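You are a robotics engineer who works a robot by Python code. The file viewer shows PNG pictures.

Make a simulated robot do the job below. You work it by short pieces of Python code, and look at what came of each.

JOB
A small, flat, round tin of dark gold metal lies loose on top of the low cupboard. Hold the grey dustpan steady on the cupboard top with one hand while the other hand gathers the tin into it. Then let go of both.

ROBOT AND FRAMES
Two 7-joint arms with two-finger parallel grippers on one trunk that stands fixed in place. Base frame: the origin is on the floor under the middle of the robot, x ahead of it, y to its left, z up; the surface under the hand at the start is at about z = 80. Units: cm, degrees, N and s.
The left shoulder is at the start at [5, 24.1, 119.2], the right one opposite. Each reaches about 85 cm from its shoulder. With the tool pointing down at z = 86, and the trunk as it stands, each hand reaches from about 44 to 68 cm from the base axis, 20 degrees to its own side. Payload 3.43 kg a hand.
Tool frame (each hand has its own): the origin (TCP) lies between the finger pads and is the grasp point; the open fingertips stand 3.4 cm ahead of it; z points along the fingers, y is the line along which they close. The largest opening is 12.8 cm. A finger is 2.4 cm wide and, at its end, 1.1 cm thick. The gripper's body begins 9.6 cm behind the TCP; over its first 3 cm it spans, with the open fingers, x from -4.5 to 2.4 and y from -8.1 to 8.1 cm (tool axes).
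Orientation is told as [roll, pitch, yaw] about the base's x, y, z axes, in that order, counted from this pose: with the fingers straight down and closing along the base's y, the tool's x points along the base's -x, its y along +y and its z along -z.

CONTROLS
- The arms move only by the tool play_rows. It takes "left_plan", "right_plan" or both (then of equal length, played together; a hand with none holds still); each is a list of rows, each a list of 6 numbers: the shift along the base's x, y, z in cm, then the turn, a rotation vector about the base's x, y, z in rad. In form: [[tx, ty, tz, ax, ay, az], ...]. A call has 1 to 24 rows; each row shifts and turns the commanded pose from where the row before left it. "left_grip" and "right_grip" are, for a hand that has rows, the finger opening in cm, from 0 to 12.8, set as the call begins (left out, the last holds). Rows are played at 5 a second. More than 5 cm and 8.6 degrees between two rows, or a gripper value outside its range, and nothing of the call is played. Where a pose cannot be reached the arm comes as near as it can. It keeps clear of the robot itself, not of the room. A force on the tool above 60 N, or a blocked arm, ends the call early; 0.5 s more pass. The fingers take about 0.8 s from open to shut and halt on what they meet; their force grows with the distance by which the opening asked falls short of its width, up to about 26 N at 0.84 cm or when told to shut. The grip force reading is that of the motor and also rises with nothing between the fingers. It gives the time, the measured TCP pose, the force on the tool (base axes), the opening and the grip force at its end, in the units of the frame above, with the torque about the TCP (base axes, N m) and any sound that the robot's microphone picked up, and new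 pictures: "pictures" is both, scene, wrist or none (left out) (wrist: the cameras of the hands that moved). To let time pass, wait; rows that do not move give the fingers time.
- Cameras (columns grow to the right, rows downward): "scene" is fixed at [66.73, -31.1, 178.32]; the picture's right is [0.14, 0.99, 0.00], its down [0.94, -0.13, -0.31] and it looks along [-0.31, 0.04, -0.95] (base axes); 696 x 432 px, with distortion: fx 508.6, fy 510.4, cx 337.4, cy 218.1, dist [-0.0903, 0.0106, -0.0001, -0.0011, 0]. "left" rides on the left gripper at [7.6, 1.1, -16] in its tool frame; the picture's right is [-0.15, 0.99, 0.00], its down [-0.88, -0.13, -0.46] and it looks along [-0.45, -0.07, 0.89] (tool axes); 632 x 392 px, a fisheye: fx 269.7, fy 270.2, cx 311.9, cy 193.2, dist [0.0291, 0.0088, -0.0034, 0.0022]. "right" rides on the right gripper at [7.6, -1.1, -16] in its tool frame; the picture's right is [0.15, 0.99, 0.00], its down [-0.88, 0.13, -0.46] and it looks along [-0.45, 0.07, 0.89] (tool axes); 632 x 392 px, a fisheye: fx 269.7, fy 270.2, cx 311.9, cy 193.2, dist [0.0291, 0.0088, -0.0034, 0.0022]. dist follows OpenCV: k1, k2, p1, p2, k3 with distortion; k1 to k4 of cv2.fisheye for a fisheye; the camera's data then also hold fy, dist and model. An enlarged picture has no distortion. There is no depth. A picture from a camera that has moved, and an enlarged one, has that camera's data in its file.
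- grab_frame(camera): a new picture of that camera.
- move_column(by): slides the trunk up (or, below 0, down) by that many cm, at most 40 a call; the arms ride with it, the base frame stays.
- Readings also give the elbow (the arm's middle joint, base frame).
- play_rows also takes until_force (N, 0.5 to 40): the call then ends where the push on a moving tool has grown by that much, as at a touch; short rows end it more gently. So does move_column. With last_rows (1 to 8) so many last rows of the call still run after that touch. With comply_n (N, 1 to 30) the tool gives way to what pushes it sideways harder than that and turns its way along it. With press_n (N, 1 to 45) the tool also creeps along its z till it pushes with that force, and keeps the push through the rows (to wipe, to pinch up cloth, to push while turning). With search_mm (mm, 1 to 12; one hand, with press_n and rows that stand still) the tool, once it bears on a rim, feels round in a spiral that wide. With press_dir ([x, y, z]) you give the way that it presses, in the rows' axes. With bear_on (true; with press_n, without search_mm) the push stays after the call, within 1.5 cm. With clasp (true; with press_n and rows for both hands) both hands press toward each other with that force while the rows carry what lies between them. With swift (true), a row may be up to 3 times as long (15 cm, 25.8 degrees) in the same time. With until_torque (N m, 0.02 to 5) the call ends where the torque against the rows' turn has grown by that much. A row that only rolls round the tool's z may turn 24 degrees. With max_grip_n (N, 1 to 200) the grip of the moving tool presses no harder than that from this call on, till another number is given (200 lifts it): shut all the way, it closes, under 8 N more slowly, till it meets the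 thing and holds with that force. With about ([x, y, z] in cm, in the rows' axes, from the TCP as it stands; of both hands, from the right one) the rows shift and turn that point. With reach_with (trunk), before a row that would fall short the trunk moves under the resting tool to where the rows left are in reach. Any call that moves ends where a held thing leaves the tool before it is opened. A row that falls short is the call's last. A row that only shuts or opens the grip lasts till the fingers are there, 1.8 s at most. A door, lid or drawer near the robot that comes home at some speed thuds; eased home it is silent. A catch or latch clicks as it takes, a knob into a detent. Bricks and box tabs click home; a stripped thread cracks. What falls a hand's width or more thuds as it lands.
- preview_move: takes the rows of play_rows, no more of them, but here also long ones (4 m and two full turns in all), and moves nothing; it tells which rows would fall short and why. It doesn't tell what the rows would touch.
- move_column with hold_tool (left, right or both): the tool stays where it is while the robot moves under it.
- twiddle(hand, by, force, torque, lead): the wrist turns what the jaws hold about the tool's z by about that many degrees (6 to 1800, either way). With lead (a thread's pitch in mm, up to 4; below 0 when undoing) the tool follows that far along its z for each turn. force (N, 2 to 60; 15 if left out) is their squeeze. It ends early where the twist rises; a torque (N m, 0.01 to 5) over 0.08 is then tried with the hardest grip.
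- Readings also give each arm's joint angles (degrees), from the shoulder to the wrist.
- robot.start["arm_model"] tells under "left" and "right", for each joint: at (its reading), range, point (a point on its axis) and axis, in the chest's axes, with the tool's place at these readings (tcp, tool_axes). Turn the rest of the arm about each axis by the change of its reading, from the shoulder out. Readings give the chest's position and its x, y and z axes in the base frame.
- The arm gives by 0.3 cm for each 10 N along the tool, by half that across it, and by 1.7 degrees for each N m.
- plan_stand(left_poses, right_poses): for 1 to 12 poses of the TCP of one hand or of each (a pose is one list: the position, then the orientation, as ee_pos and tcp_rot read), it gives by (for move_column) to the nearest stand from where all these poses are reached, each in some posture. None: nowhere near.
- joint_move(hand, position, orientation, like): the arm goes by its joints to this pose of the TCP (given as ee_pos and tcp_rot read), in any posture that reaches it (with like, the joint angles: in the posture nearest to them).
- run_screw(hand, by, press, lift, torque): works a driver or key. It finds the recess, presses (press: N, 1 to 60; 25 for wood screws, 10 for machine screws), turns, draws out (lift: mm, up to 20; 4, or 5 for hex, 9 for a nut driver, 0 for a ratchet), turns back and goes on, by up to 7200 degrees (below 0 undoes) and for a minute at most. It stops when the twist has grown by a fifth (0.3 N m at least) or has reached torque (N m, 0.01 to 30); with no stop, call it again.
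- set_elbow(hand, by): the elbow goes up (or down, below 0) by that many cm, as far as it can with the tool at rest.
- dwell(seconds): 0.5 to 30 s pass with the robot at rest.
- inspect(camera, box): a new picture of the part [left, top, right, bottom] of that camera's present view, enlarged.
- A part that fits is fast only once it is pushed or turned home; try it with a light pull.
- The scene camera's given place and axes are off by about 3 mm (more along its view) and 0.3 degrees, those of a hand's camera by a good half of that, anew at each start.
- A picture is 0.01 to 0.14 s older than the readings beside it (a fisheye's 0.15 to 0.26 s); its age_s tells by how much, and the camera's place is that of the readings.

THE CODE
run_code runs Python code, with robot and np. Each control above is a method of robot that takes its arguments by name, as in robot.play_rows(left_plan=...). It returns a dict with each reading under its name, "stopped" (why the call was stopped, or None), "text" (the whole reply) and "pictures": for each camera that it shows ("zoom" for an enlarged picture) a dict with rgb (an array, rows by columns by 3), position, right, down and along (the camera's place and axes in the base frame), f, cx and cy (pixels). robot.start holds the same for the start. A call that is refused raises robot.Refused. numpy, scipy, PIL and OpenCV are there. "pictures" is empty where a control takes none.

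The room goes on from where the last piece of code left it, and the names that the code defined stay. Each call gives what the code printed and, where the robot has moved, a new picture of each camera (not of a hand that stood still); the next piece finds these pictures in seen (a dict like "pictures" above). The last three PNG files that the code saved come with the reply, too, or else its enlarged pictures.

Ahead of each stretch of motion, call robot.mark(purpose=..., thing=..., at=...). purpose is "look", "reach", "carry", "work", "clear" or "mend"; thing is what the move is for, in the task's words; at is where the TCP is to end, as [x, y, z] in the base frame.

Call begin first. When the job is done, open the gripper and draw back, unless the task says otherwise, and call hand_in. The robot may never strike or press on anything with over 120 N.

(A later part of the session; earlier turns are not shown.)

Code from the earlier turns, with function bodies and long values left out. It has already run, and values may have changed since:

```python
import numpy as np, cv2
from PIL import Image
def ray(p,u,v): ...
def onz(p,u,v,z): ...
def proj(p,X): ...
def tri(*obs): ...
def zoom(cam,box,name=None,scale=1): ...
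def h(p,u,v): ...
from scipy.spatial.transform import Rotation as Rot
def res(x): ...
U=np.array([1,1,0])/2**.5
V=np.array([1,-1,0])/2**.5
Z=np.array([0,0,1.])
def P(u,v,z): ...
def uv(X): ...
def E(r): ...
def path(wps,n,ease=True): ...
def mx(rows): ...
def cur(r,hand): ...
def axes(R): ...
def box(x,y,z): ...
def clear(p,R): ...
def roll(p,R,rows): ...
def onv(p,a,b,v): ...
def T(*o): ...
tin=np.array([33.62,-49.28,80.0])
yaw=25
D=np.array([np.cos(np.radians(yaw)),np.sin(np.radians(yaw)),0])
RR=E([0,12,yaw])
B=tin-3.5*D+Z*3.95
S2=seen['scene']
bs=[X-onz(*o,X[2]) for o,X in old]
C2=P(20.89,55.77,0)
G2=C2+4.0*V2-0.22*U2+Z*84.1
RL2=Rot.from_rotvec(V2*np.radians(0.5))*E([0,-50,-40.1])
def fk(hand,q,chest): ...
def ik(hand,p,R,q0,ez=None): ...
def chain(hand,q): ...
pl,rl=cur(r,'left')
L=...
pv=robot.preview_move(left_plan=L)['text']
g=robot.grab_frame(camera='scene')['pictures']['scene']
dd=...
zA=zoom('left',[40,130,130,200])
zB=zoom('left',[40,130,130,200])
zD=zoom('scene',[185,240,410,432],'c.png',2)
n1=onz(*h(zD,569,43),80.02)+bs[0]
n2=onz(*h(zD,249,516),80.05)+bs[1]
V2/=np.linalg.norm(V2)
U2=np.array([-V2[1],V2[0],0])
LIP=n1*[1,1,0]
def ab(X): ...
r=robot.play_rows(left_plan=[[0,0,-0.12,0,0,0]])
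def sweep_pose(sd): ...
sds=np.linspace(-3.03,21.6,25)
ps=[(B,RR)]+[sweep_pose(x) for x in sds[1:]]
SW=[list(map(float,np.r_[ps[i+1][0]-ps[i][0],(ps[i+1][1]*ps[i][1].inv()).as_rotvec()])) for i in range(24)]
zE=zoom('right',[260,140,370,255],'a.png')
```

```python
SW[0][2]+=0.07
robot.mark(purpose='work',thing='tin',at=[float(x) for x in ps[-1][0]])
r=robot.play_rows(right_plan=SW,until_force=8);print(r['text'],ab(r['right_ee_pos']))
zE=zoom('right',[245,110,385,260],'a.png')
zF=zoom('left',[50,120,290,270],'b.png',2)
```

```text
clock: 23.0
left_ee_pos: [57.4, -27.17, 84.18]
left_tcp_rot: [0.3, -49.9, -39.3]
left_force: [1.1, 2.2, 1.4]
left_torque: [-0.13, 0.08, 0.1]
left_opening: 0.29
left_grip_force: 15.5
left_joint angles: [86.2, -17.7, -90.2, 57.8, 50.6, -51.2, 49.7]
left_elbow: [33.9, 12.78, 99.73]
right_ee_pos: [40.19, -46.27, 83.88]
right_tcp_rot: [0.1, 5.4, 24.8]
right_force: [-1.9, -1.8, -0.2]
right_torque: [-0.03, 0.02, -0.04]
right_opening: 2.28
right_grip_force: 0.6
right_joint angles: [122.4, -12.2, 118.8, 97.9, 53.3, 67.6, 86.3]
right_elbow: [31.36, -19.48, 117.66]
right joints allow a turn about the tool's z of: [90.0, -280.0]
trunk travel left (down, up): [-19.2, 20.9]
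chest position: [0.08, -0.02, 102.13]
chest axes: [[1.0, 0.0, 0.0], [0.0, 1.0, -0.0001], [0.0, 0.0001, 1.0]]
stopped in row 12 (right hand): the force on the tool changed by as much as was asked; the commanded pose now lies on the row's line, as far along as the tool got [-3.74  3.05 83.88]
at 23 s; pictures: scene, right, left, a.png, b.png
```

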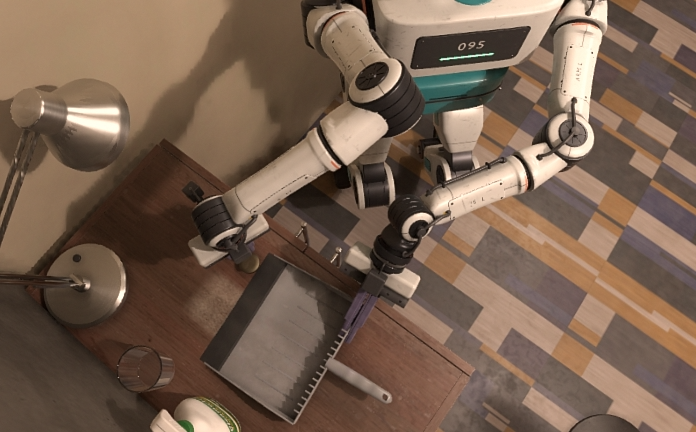

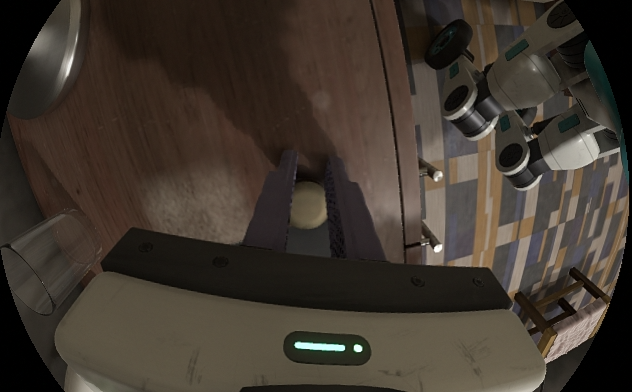

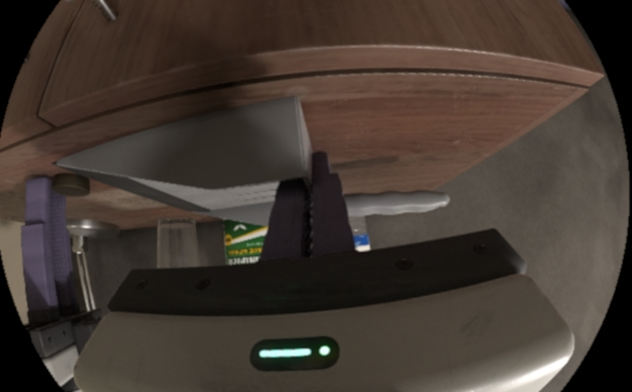

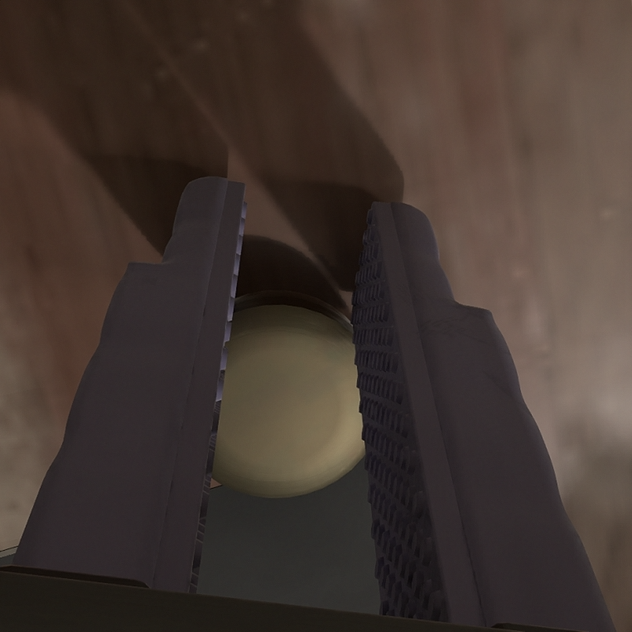

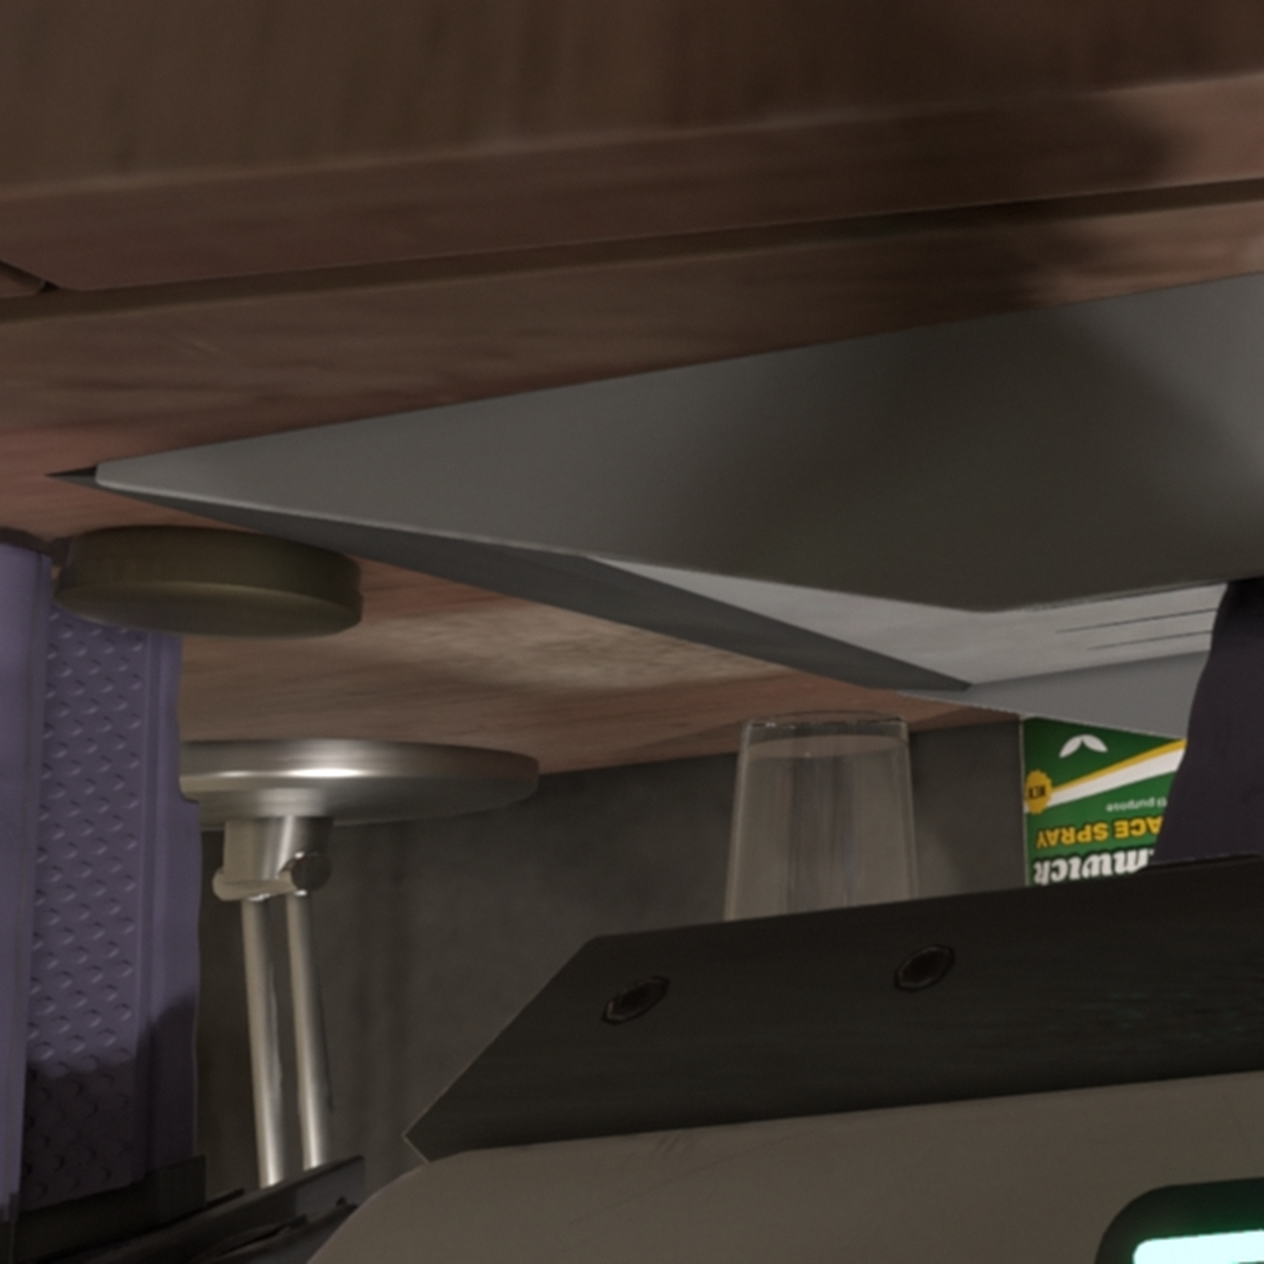

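```python
zG=zoom('left',[48,155,100,200],'a.png',2)
zH=zoom('right',[285,205,335,255],'b.png',1)
zI=zoom('scene',[225,240,290,285],'c.png',2)
zJ=zoom('scene',[185,240,410,432])
```

```text
at 23 s; pictures: a.png, b.png, c.png
```

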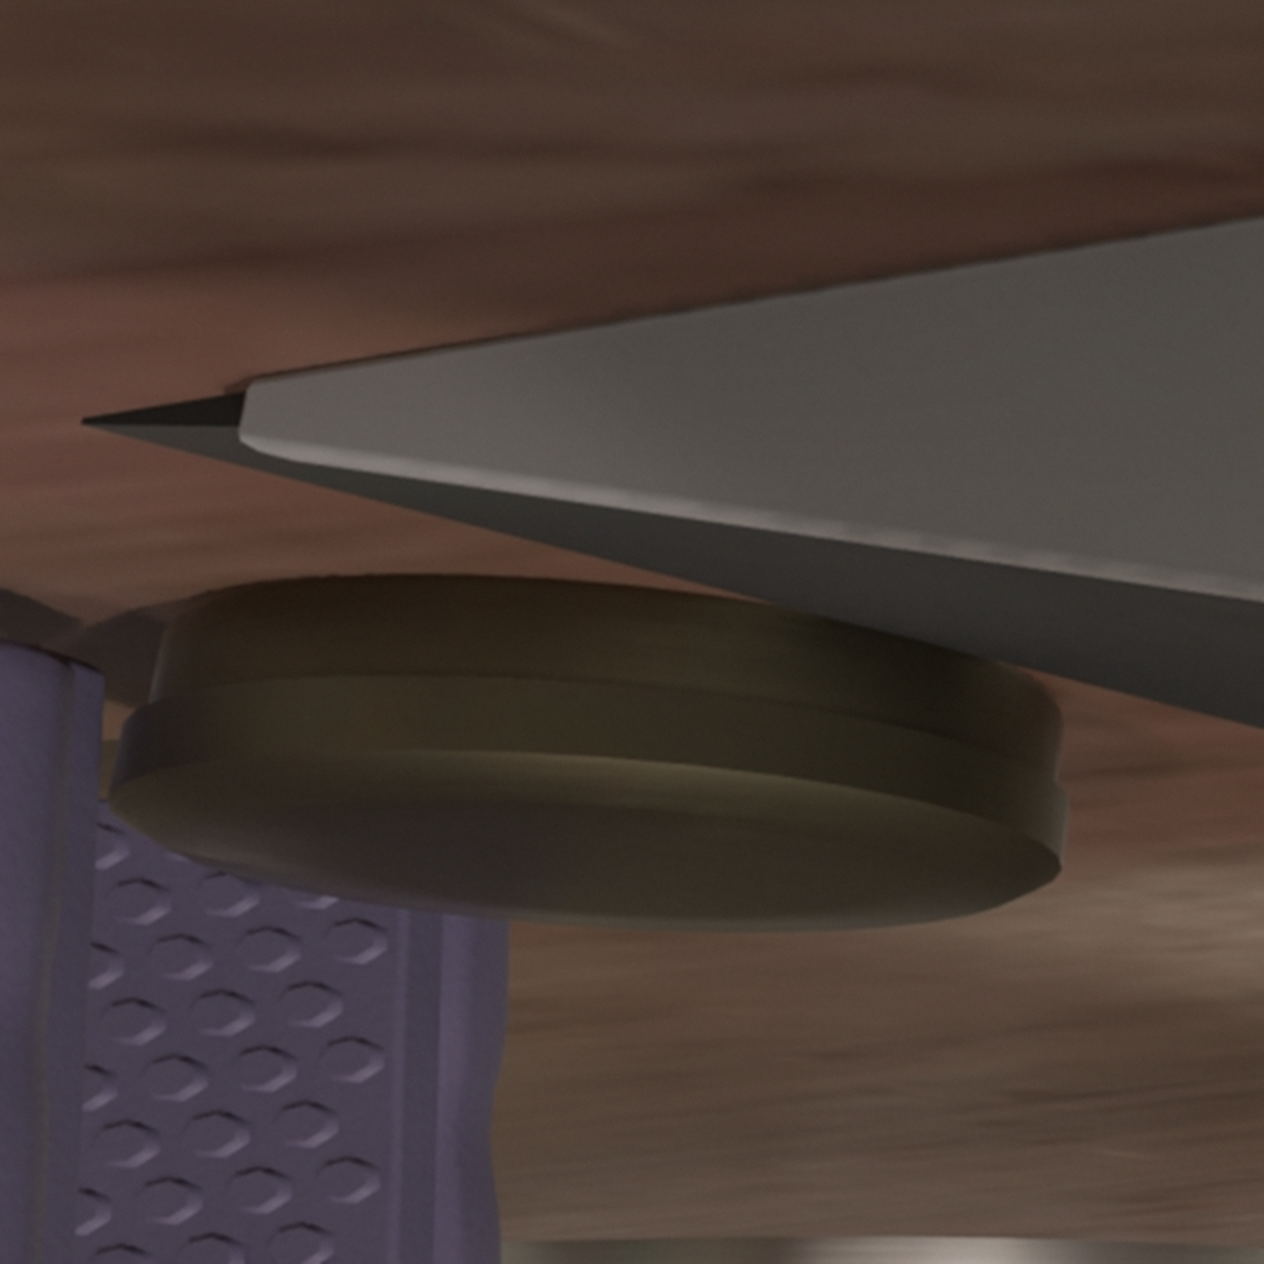

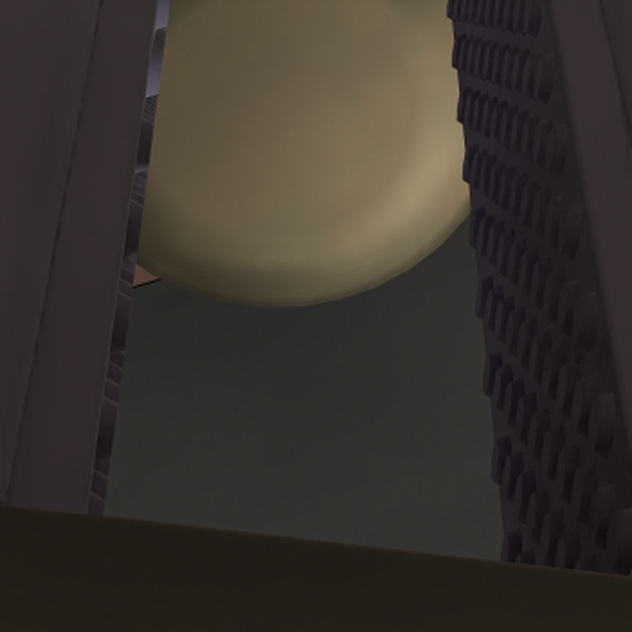

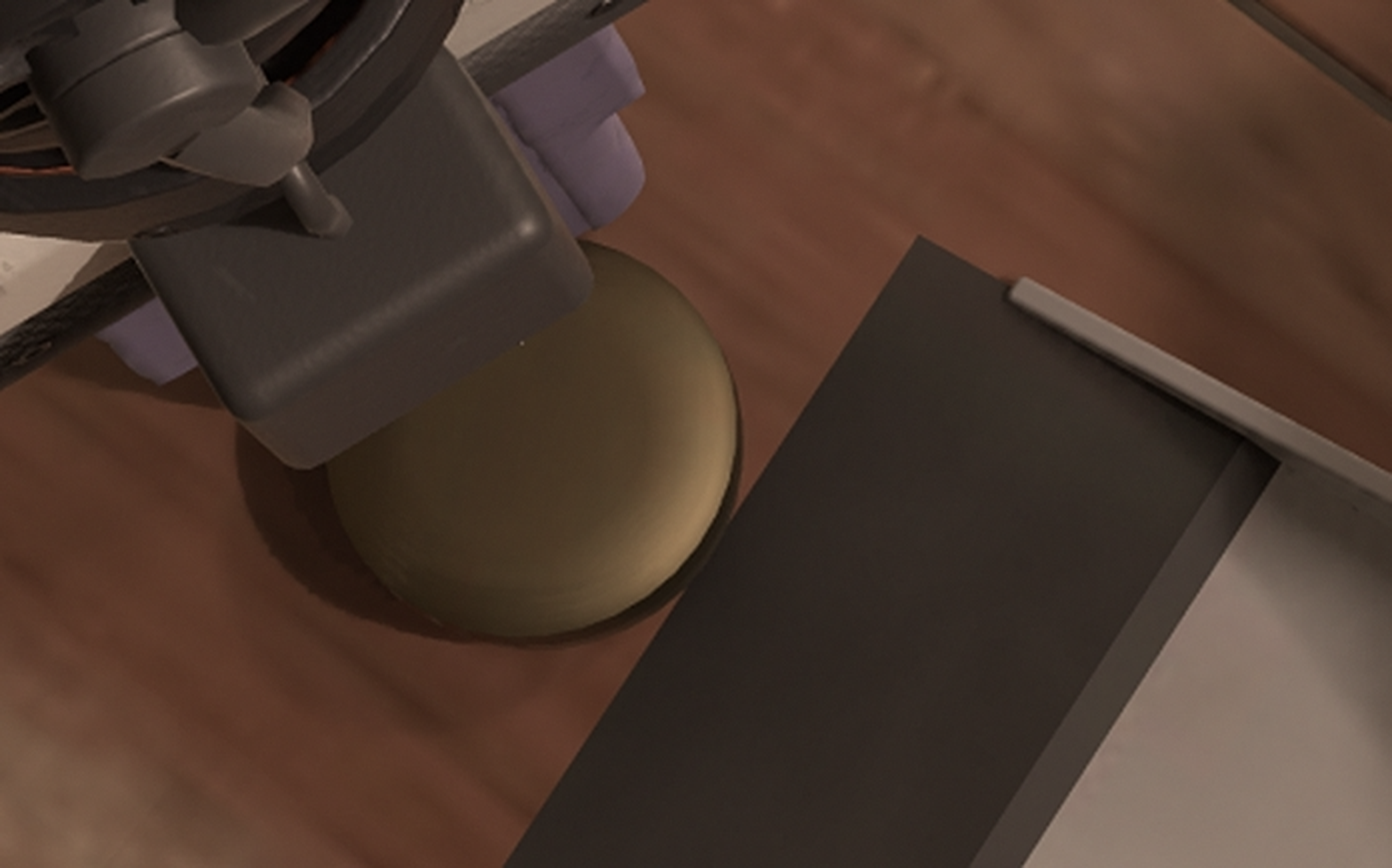

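```python
n1=onz(*h(zI,920,234),80.02)+bs[0];n2=onz(*h(zI,503,866),80.02)+bs[0]
V2=(n2-n1)*[1,1,0];V2/=np.linalg.norm(V2);U2=np.array([-V2[1],V2[0],0]);LIP=n1*[1,1,0]
pr,rr=cur(r,'right')
t1=onz(*h(zI,531,436),81.2)+bs[0]*0.8;t2=pr+2.66*D
print(t1,t2,ab(t1),ab(t2),np.degrees(np.arctan2(U2[1],U2[0])))
tin2=(t1+t2)/2;tin2[2]=80
Rg=E([0,4,yaw]);M=axes(Rg)
Pg=tin2-0.3*D+Z*0.42-M@np.array([0,0,3.4])
print(Pg,[ab(Pg+M@np.array([x,y,3.4])).tolist() for x in(-1.2,1.2) for y in (3.7,-3.7)])
rows=[list(np.r_[-0.1*D,0,0,0]),list(np.r_[-0.05*D,0,0,0]),[0]*6,[0]*6]+path([(pr-0.15*D,rr),(Pg,Rg)],5)
rows=[[float(x) for x in q] for q in rows]
if np.linalg.norm((t1-t2)[:2])<0.4:
    robot.mark(purpose='mend',thing='tin',at=[float(x) for x in Pg])
    r=robot.play_rows(right_plan=rows,right_grip=5.2,until_force=6);print(r['text'])
    zE=zoom('right',[235,110,395,260],'a.png')
    zG=zoom('left',[30,145,120,215],'b.png',2)
```

```text
[ 42.53351782 -45.23569034  81.2       ] [ 42.60077871 -45.14583542  83.88      ] [-1.97  3.88 81.2 ] [-1.86  3.87 83.88] 50.94582713940788
[ 42.51020677 -45.21731514  83.81171777] [[0.51, 0.94, 80.34], [-2.73, 7.59, 80.34], [-1.64, -0.11, 80.5], [-4.88, 6.55, 80.5]]
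clock: 25.6
left_ee_pos: [57.26, -27.13, 84.16]
left_tcp_rot: [0.3, -49.9, -39.5]
left_force: [0.8, -0.1, 0.7]
left_torque: [0.06, 0.25, 0.02]
left_opening: 0.29
left_grip_force: 14.9
left_joint angles: [86.2, -17.6, -90.2, 57.9, 50.7, -51.1, 49.5]
left_elbow: [33.9, 12.78, 99.73]
right_ee_pos: [42.42, -45.19, 83.54]
right_tcp_rot: [0.3, 3.9, 25.1]
right_force: [0.1, -0.4, -0.3]
right_torque: [-0.01, 0.01, 0.01]
right_opening: 5.27
right_grip_force: 0.1
right_joint angles: [121.4, -12.7, 119.7, 94.9, 54.8, 68.7, 88.5]
right_elbow: [31.68, -18.88, 117.37]
right joints allow a turn about the tool's z of: [90.0, -280.0]
trunk travel left (down, up): [-19.2, 20.9]
chest position: [0.08, -0.04, 102.13]
chest axes: [[1.0, 0.0, -0.0001], [0.0, 1.0, 0.0001], [0.0001, -0.0001, 1.0]]
at 26 s; pictures: scene, right, a.png, b.png
```

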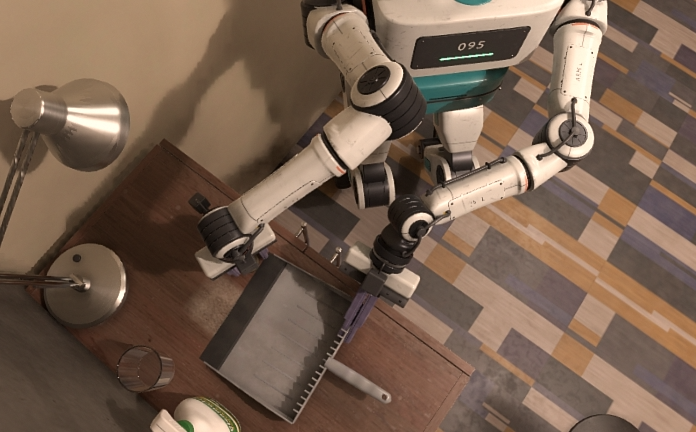

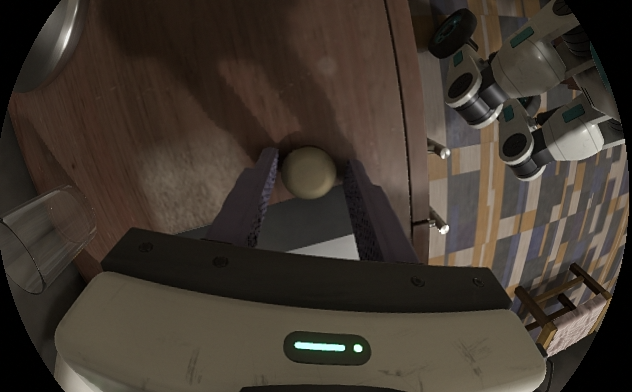

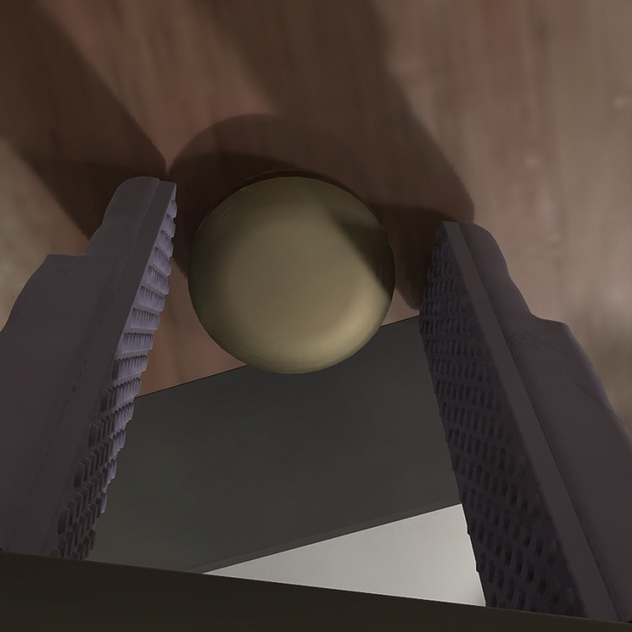

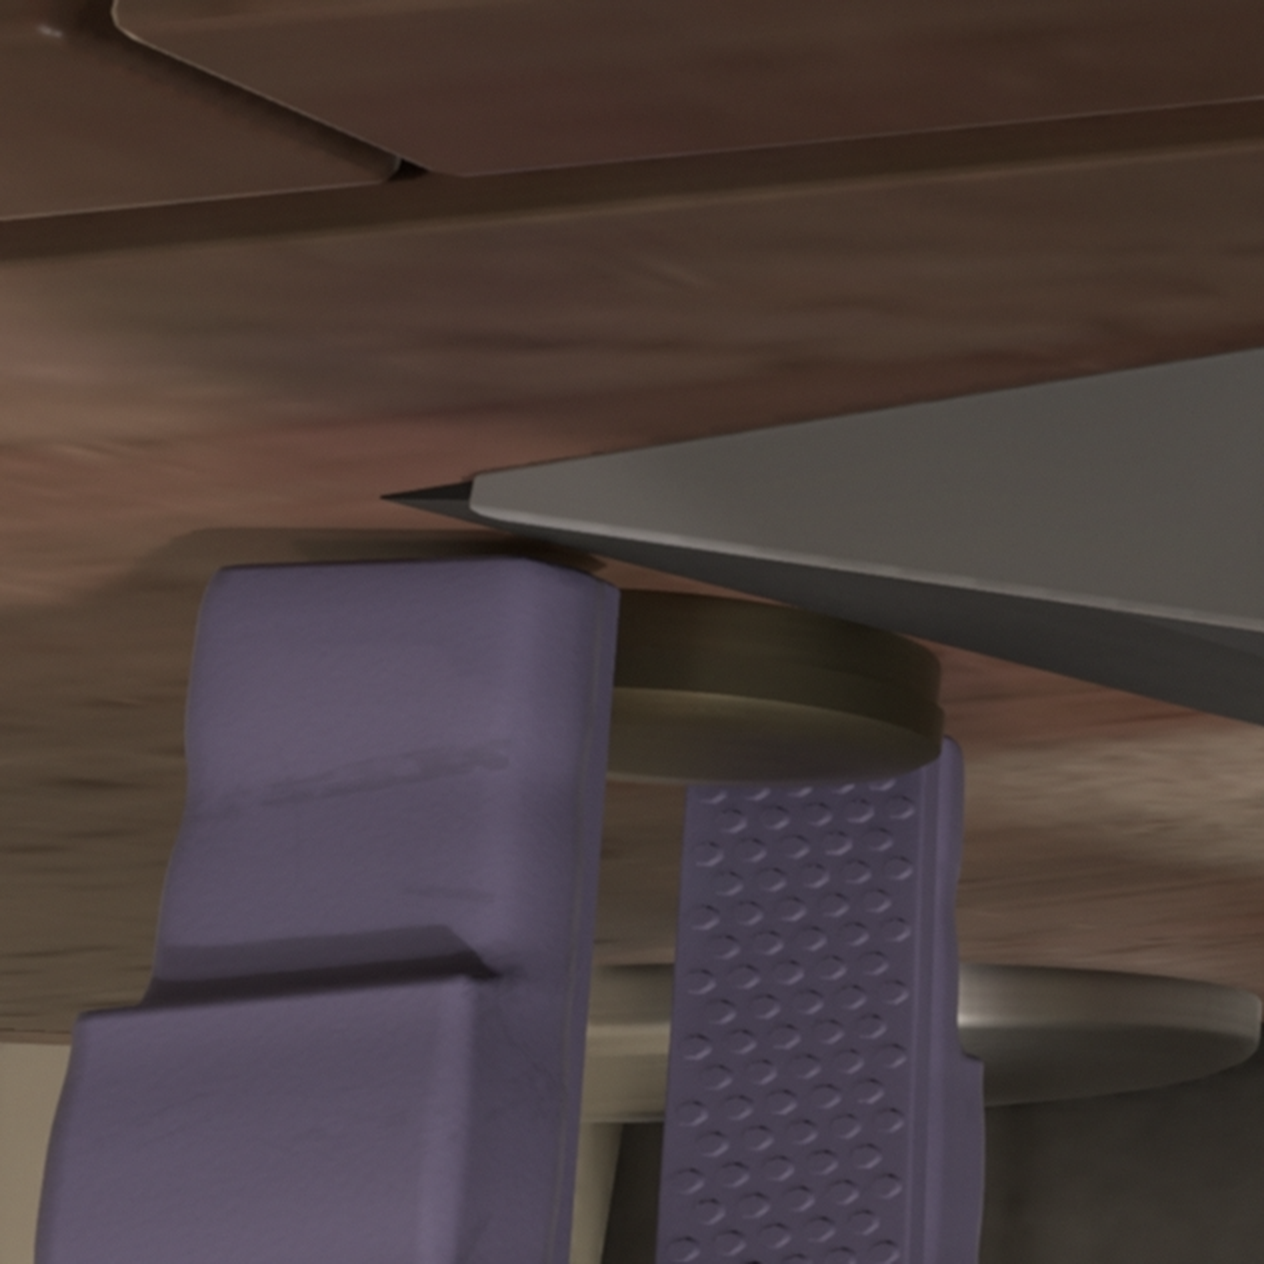

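```python
robot.mark(purpose='mend',thing='tin',at=[float(x) for x in r['right_ee_pos']])
r=robot.play_rows(right_plan=[[0]*6],right_grip=0,max_grip_n=8);print(r['right_ee_pos'],r['right_opening'],r['right_grip_force'],r['right_force'])
pr,rr=cur(r,'right')
tc=onz(zE,291,275,81.2);tc[2]=80;print(ab(tc))
a0=-2.0
prof=[(-1.9,4,.22),(-1.0,5.5,.27),(0,7,.33),(1,8,.39),(2,9,.48),(3.1,8,.66),(4.25,5,.82),(5.3,2,.82),(6.4,0,.81),(7.3,0,.66),(8.3,0,.52),(9.5,0,.48),(10.7,0,.46),(11.3,0,.45)]
ps=[(pr,rr)]
for a,th,zc in prof:
    Rt=Rot.from_rotvec(V2*np.radians(th));c=tc+D*(a-a0)/(D@U2)+Z*zc
    ps.append((c+Rt.apply(pr-tc),Rt*rr))
SW=[list(map(float,np.r_[ps[i+1][0]-ps[i][0],(ps[i+1][1]*ps[i][1].inv()).as_rotvec()])) for i in range(len(prof))]
pv=robot.preview_move(right_plan=SW)['text'];print(pv,mx(SW),min(min(clear(*q)) for q in ps),ab(ps[-1][0]))
if 'every row' in pv and 3.6<r['right_opening']<4.4:
    robot.mark(purpose='work',thing='tin',at=[float(x) for x in ps[-1][0]])
    r=robot.play_rows(right_plan=SW,until_force=7);print(r['text'],ab(r['right_ee_pos']))
    zE=zoom('right',[235,110,395,260],'a.png')
    zG=zoom('left',[120,130,330,280],'b.png',2)
```

```text
[42.42, -45.19, 83.7] 4.04 6.6 [-0.1, -1.0, 0.5]
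[-2.12  3.88 80.  ]
every row is in reach (np.float64(1.47), np.float64(4.0)) 9.2 [11.29 10.23 84.15]
clock: 33.5
left_ee_pos: [57.27, -27.13, 84.16]
left_tcp_rot: [0.3, -49.9, -39.5]
left_force: [1.5, -0.3, -0.4]
left_torque: [-0.18, 0.04, 0.07]
left_opening: 0.29
left_grip_force: 15.5
left_joint angles: [86.1, -17.7, -90.3, 57.9, 50.6, -51.0, 49.5]
left_elbow: [33.9, 12.78, 99.73]
right_ee_pos: [55.9, -38.85, 84.26]
right_tcp_rot: [0.0, 3.6, 25.0]
right_force: [-0.6, -0.6, -0.4]
right_torque: [0.04, -0.01, -0.02]
right_opening: 4.03
right_grip_force: 6.3
right_joint angles: [111.5, -11.3, 120.3, 62.0, 55.5, 80.4, 113.6]
right_elbow: [33.96, -19.89, 112.36]
right joints allow a turn about the tool's z of: [60.0, -290.0]
trunk travel left (down, up): [-19.2, 20.9]
chest position: [0.01, 0.08, 102.15]
chest axes: [[1.0, 0.0, -0.0001], [0.0, 1.0, 0.0], [0.0001, 0.0, 1.0]] [11.41 10.23 84.26]
at 34 s; pictures: scene, right, a.png, b.png
```

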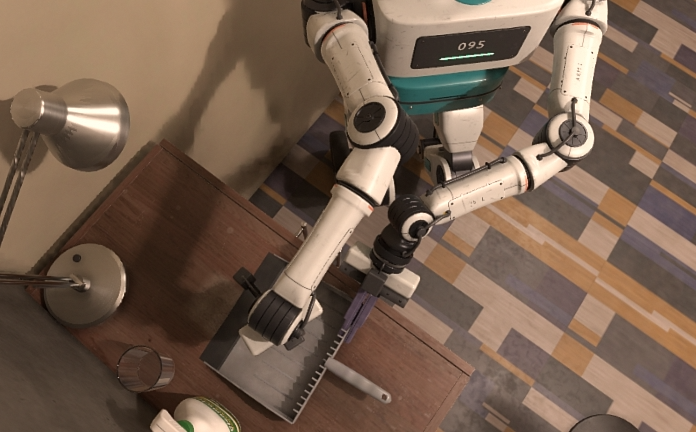

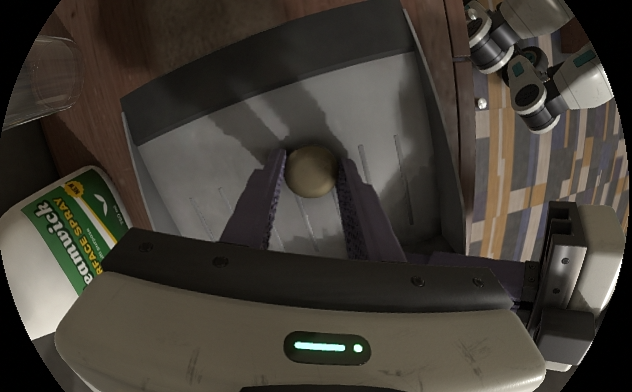

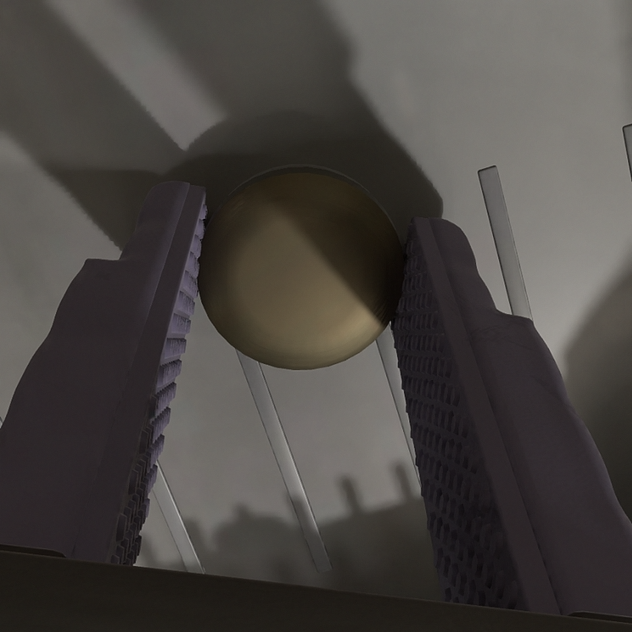

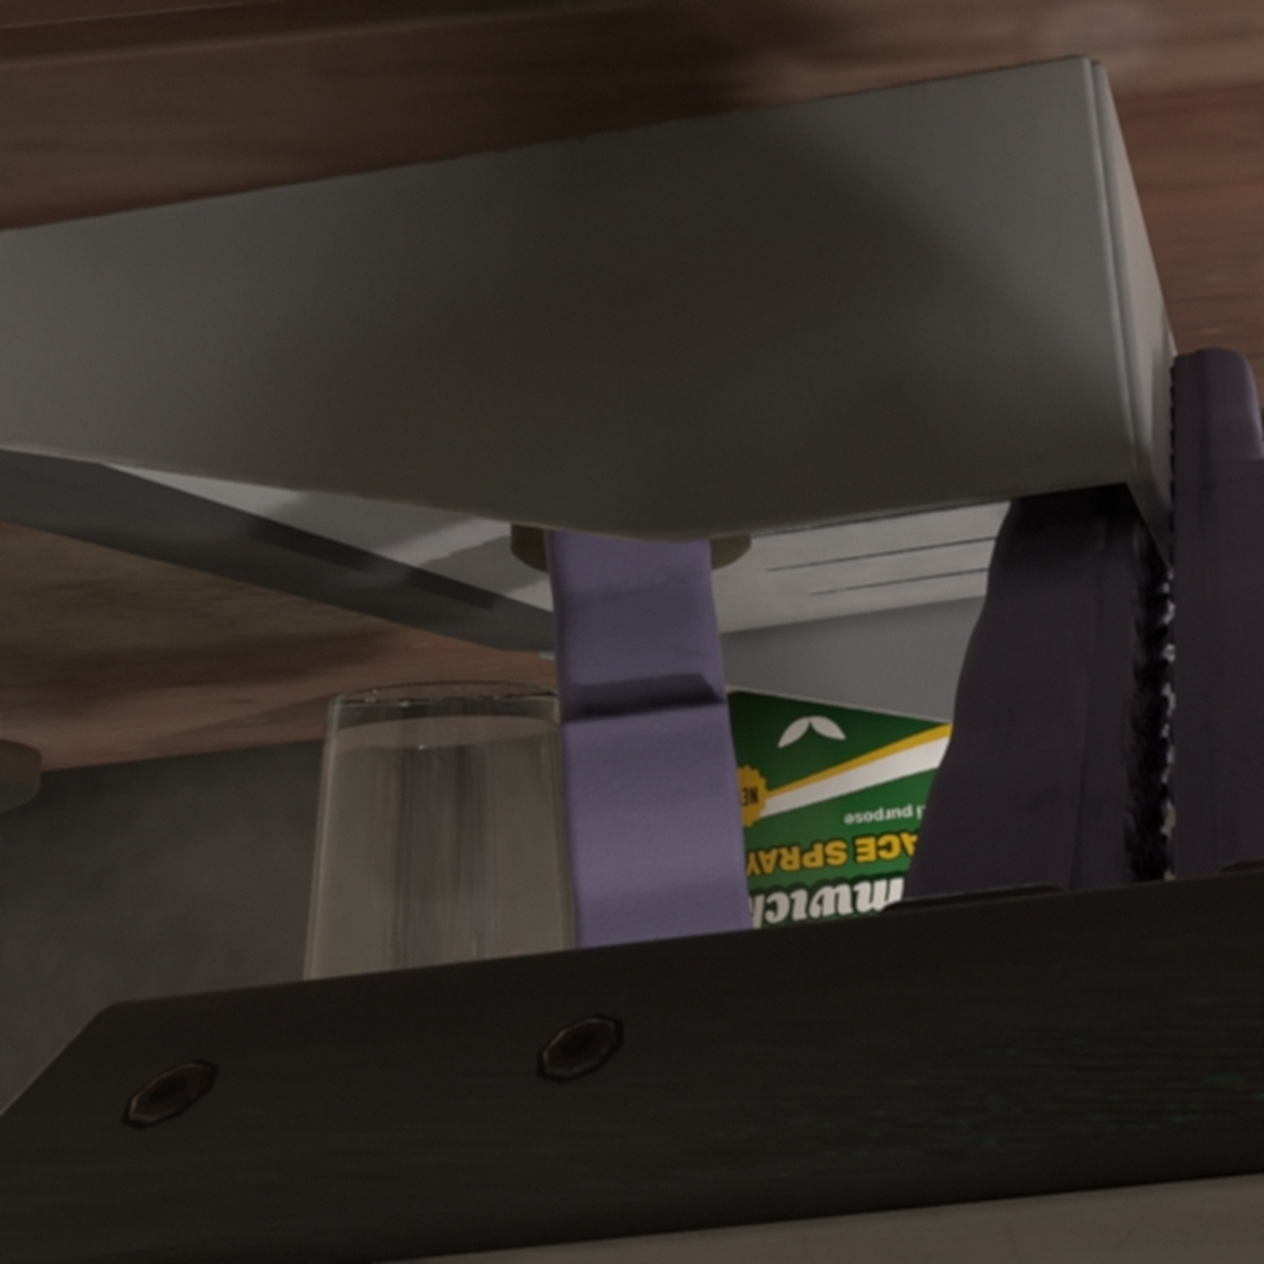

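```python
pr,rr=cur(r,'right');pl,rl=cur(r,'left')
endR=np.array([44,-45,98.]);endL=pl-11*axes(rl)[:,2]+Z*3+U*2
robot.mark(purpose='clear',thing='tin',at=[float(x) for x in endR])
r=robot.play_rows(right_plan=[[0,0,-0.15,0,0,0],[0]*6,[0]*6],right_grip=6.5,max_grip_n=200);print(r['right_opening'],r['right_force'],r['stopped'])
pr,rr=cur(r,'right')
Rr=path([(pr,rr),(pr+Z*4-0.5*D,rr),(endR,rr)],13)
L=[[0.]*6]*4+path([(pl,rl),(pl-6*axes(rl)[:,2]+Z*1.5,rl),(endL,rl)],9)
pv=robot.preview_move(left_plan=L,right_plan=Rr)['text'];cl=min(min(clear(*q)) for q in roll(pr,rr,Rr));print(pv,cl,mx(Rr),mx(L))
if 'every row' in pv and cl>4 and r['right_opening']>6:
    robot.mark(purpose='clear',thing='grey dustpan',at=[float(x) for x in endL])
    r=robot.play_rows(left_plan=L,right_plan=Rr,left_grip=5.0);print(r['text'])
    zD=zoom('scene',[185,240,410,432],'a.png',2)
```

```text
6.53 [-0.7, -0.4, 0.4] None
every row is in reach 7.7 (np.float64(2.48), np.float64(0.0)) (np.float64(2.0), np.float64(0.0))
clock: 37.3
left_ee_pos: [52.15, -20.39, 94.36]
left_tcp_rot: [0.5, -50.0, -39.7]
left_force: [-0.4, 0.1, 0.0]
left_torque: [-0.01, 0.01, -0.01]
left_opening: 5.04
left_grip_force: 0.1
left_joint angles: [96.2, -2.7, -83.1, 85.6, 55.8, -65.9, 56.0]
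left_elbow: [35.92, 20.85, 105.69]
right_ee_pos: [43.89, -45.11, 98.04]
right_tcp_rot: [-0.1, 3.7, 25.2]
right_force: [-0.7, -0.5, 0.9]
right_torque: [0.04, 0.0, -0.04]
right_opening: 6.53
right_grip_force: 0.0
right_joint angles: [131.7, -12.1, 112.9, 80.7, 44.5, 87.2, 96.2]
right_elbow: [28.39, -19.28, 121.62]
left joints allow a turn about the tool's z of: [240.0, -140.0]
right joints allow a turn about the tool's z of: [80.0, -290.0]
trunk travel left (down, up): [-19.2, 20.9]
chest position: [-0.01, 0.03, 102.16]
chest axes: [[1.0, 0.0, 0.0], [0.0, 1.0, 0.0], [0.0, 0.0, 1.0]]
at 37 s; pictures: scene, right, left, a.png
```

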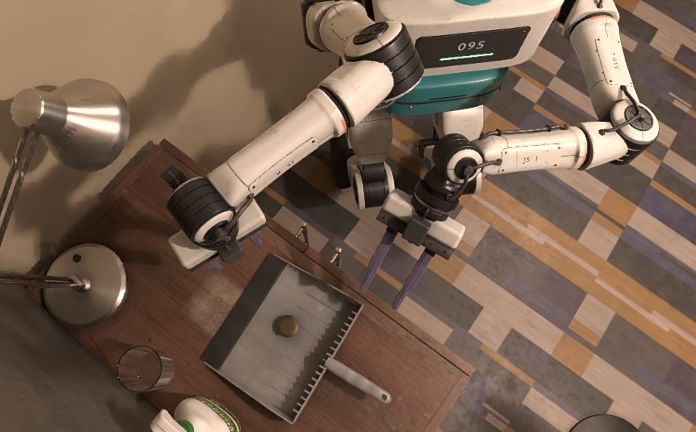

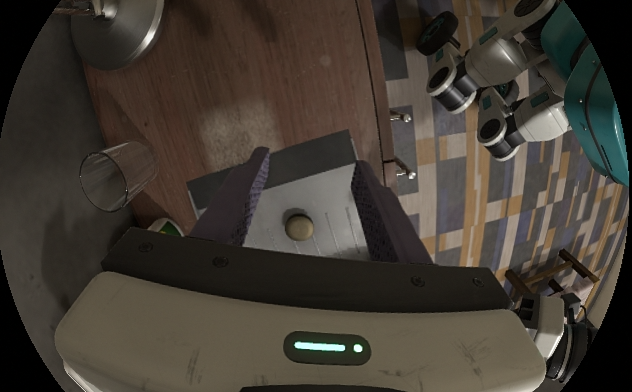

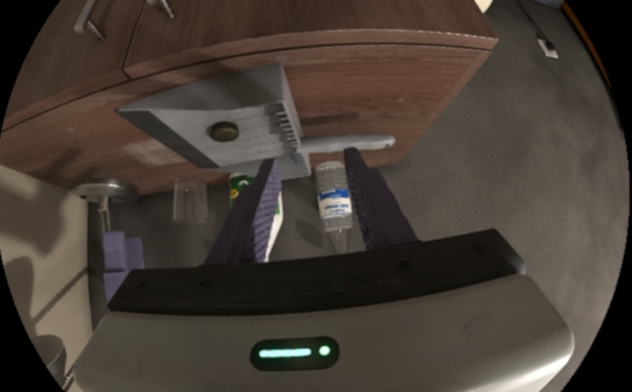

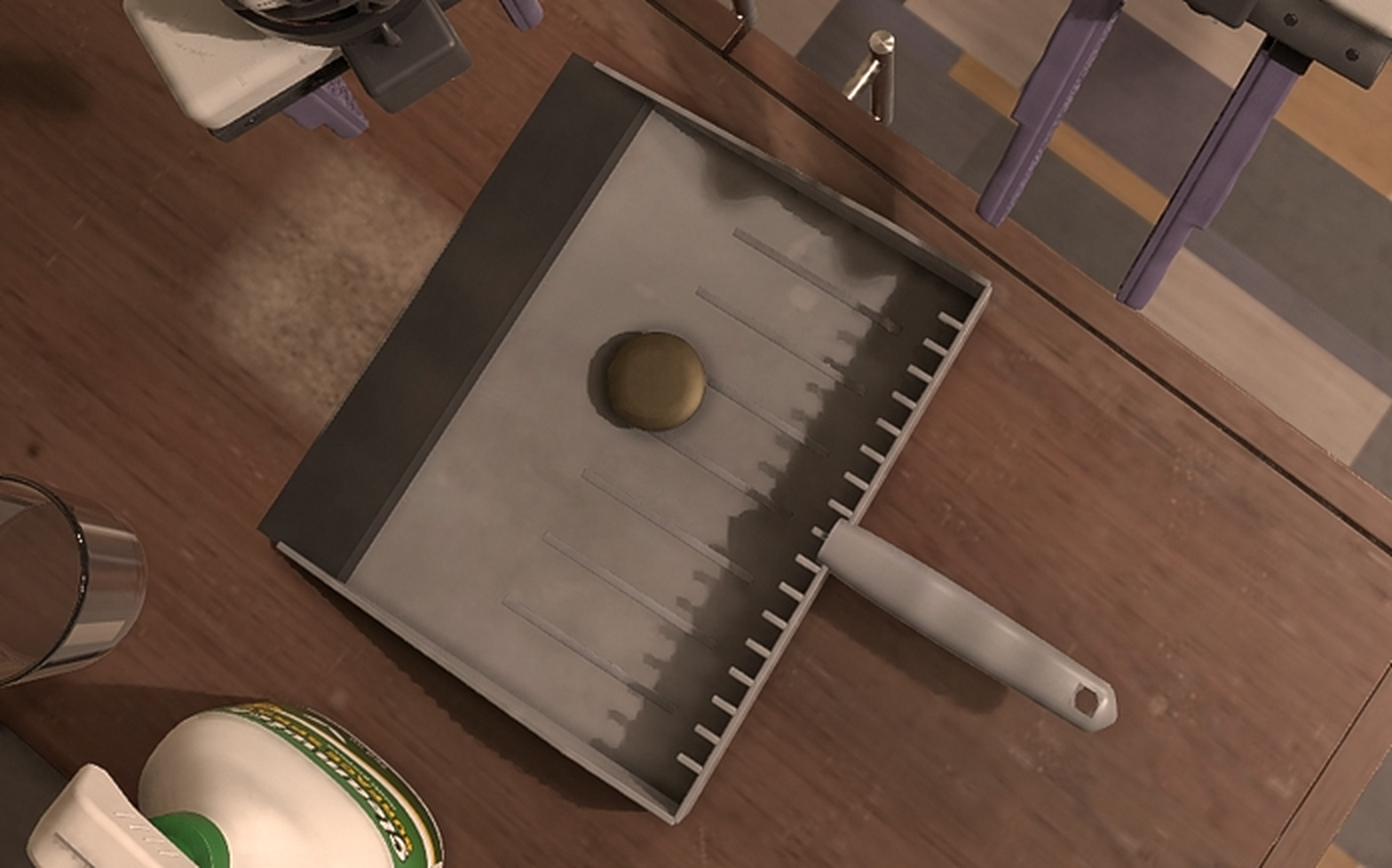

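Request:
hand_in()

```text
Handed in.
```

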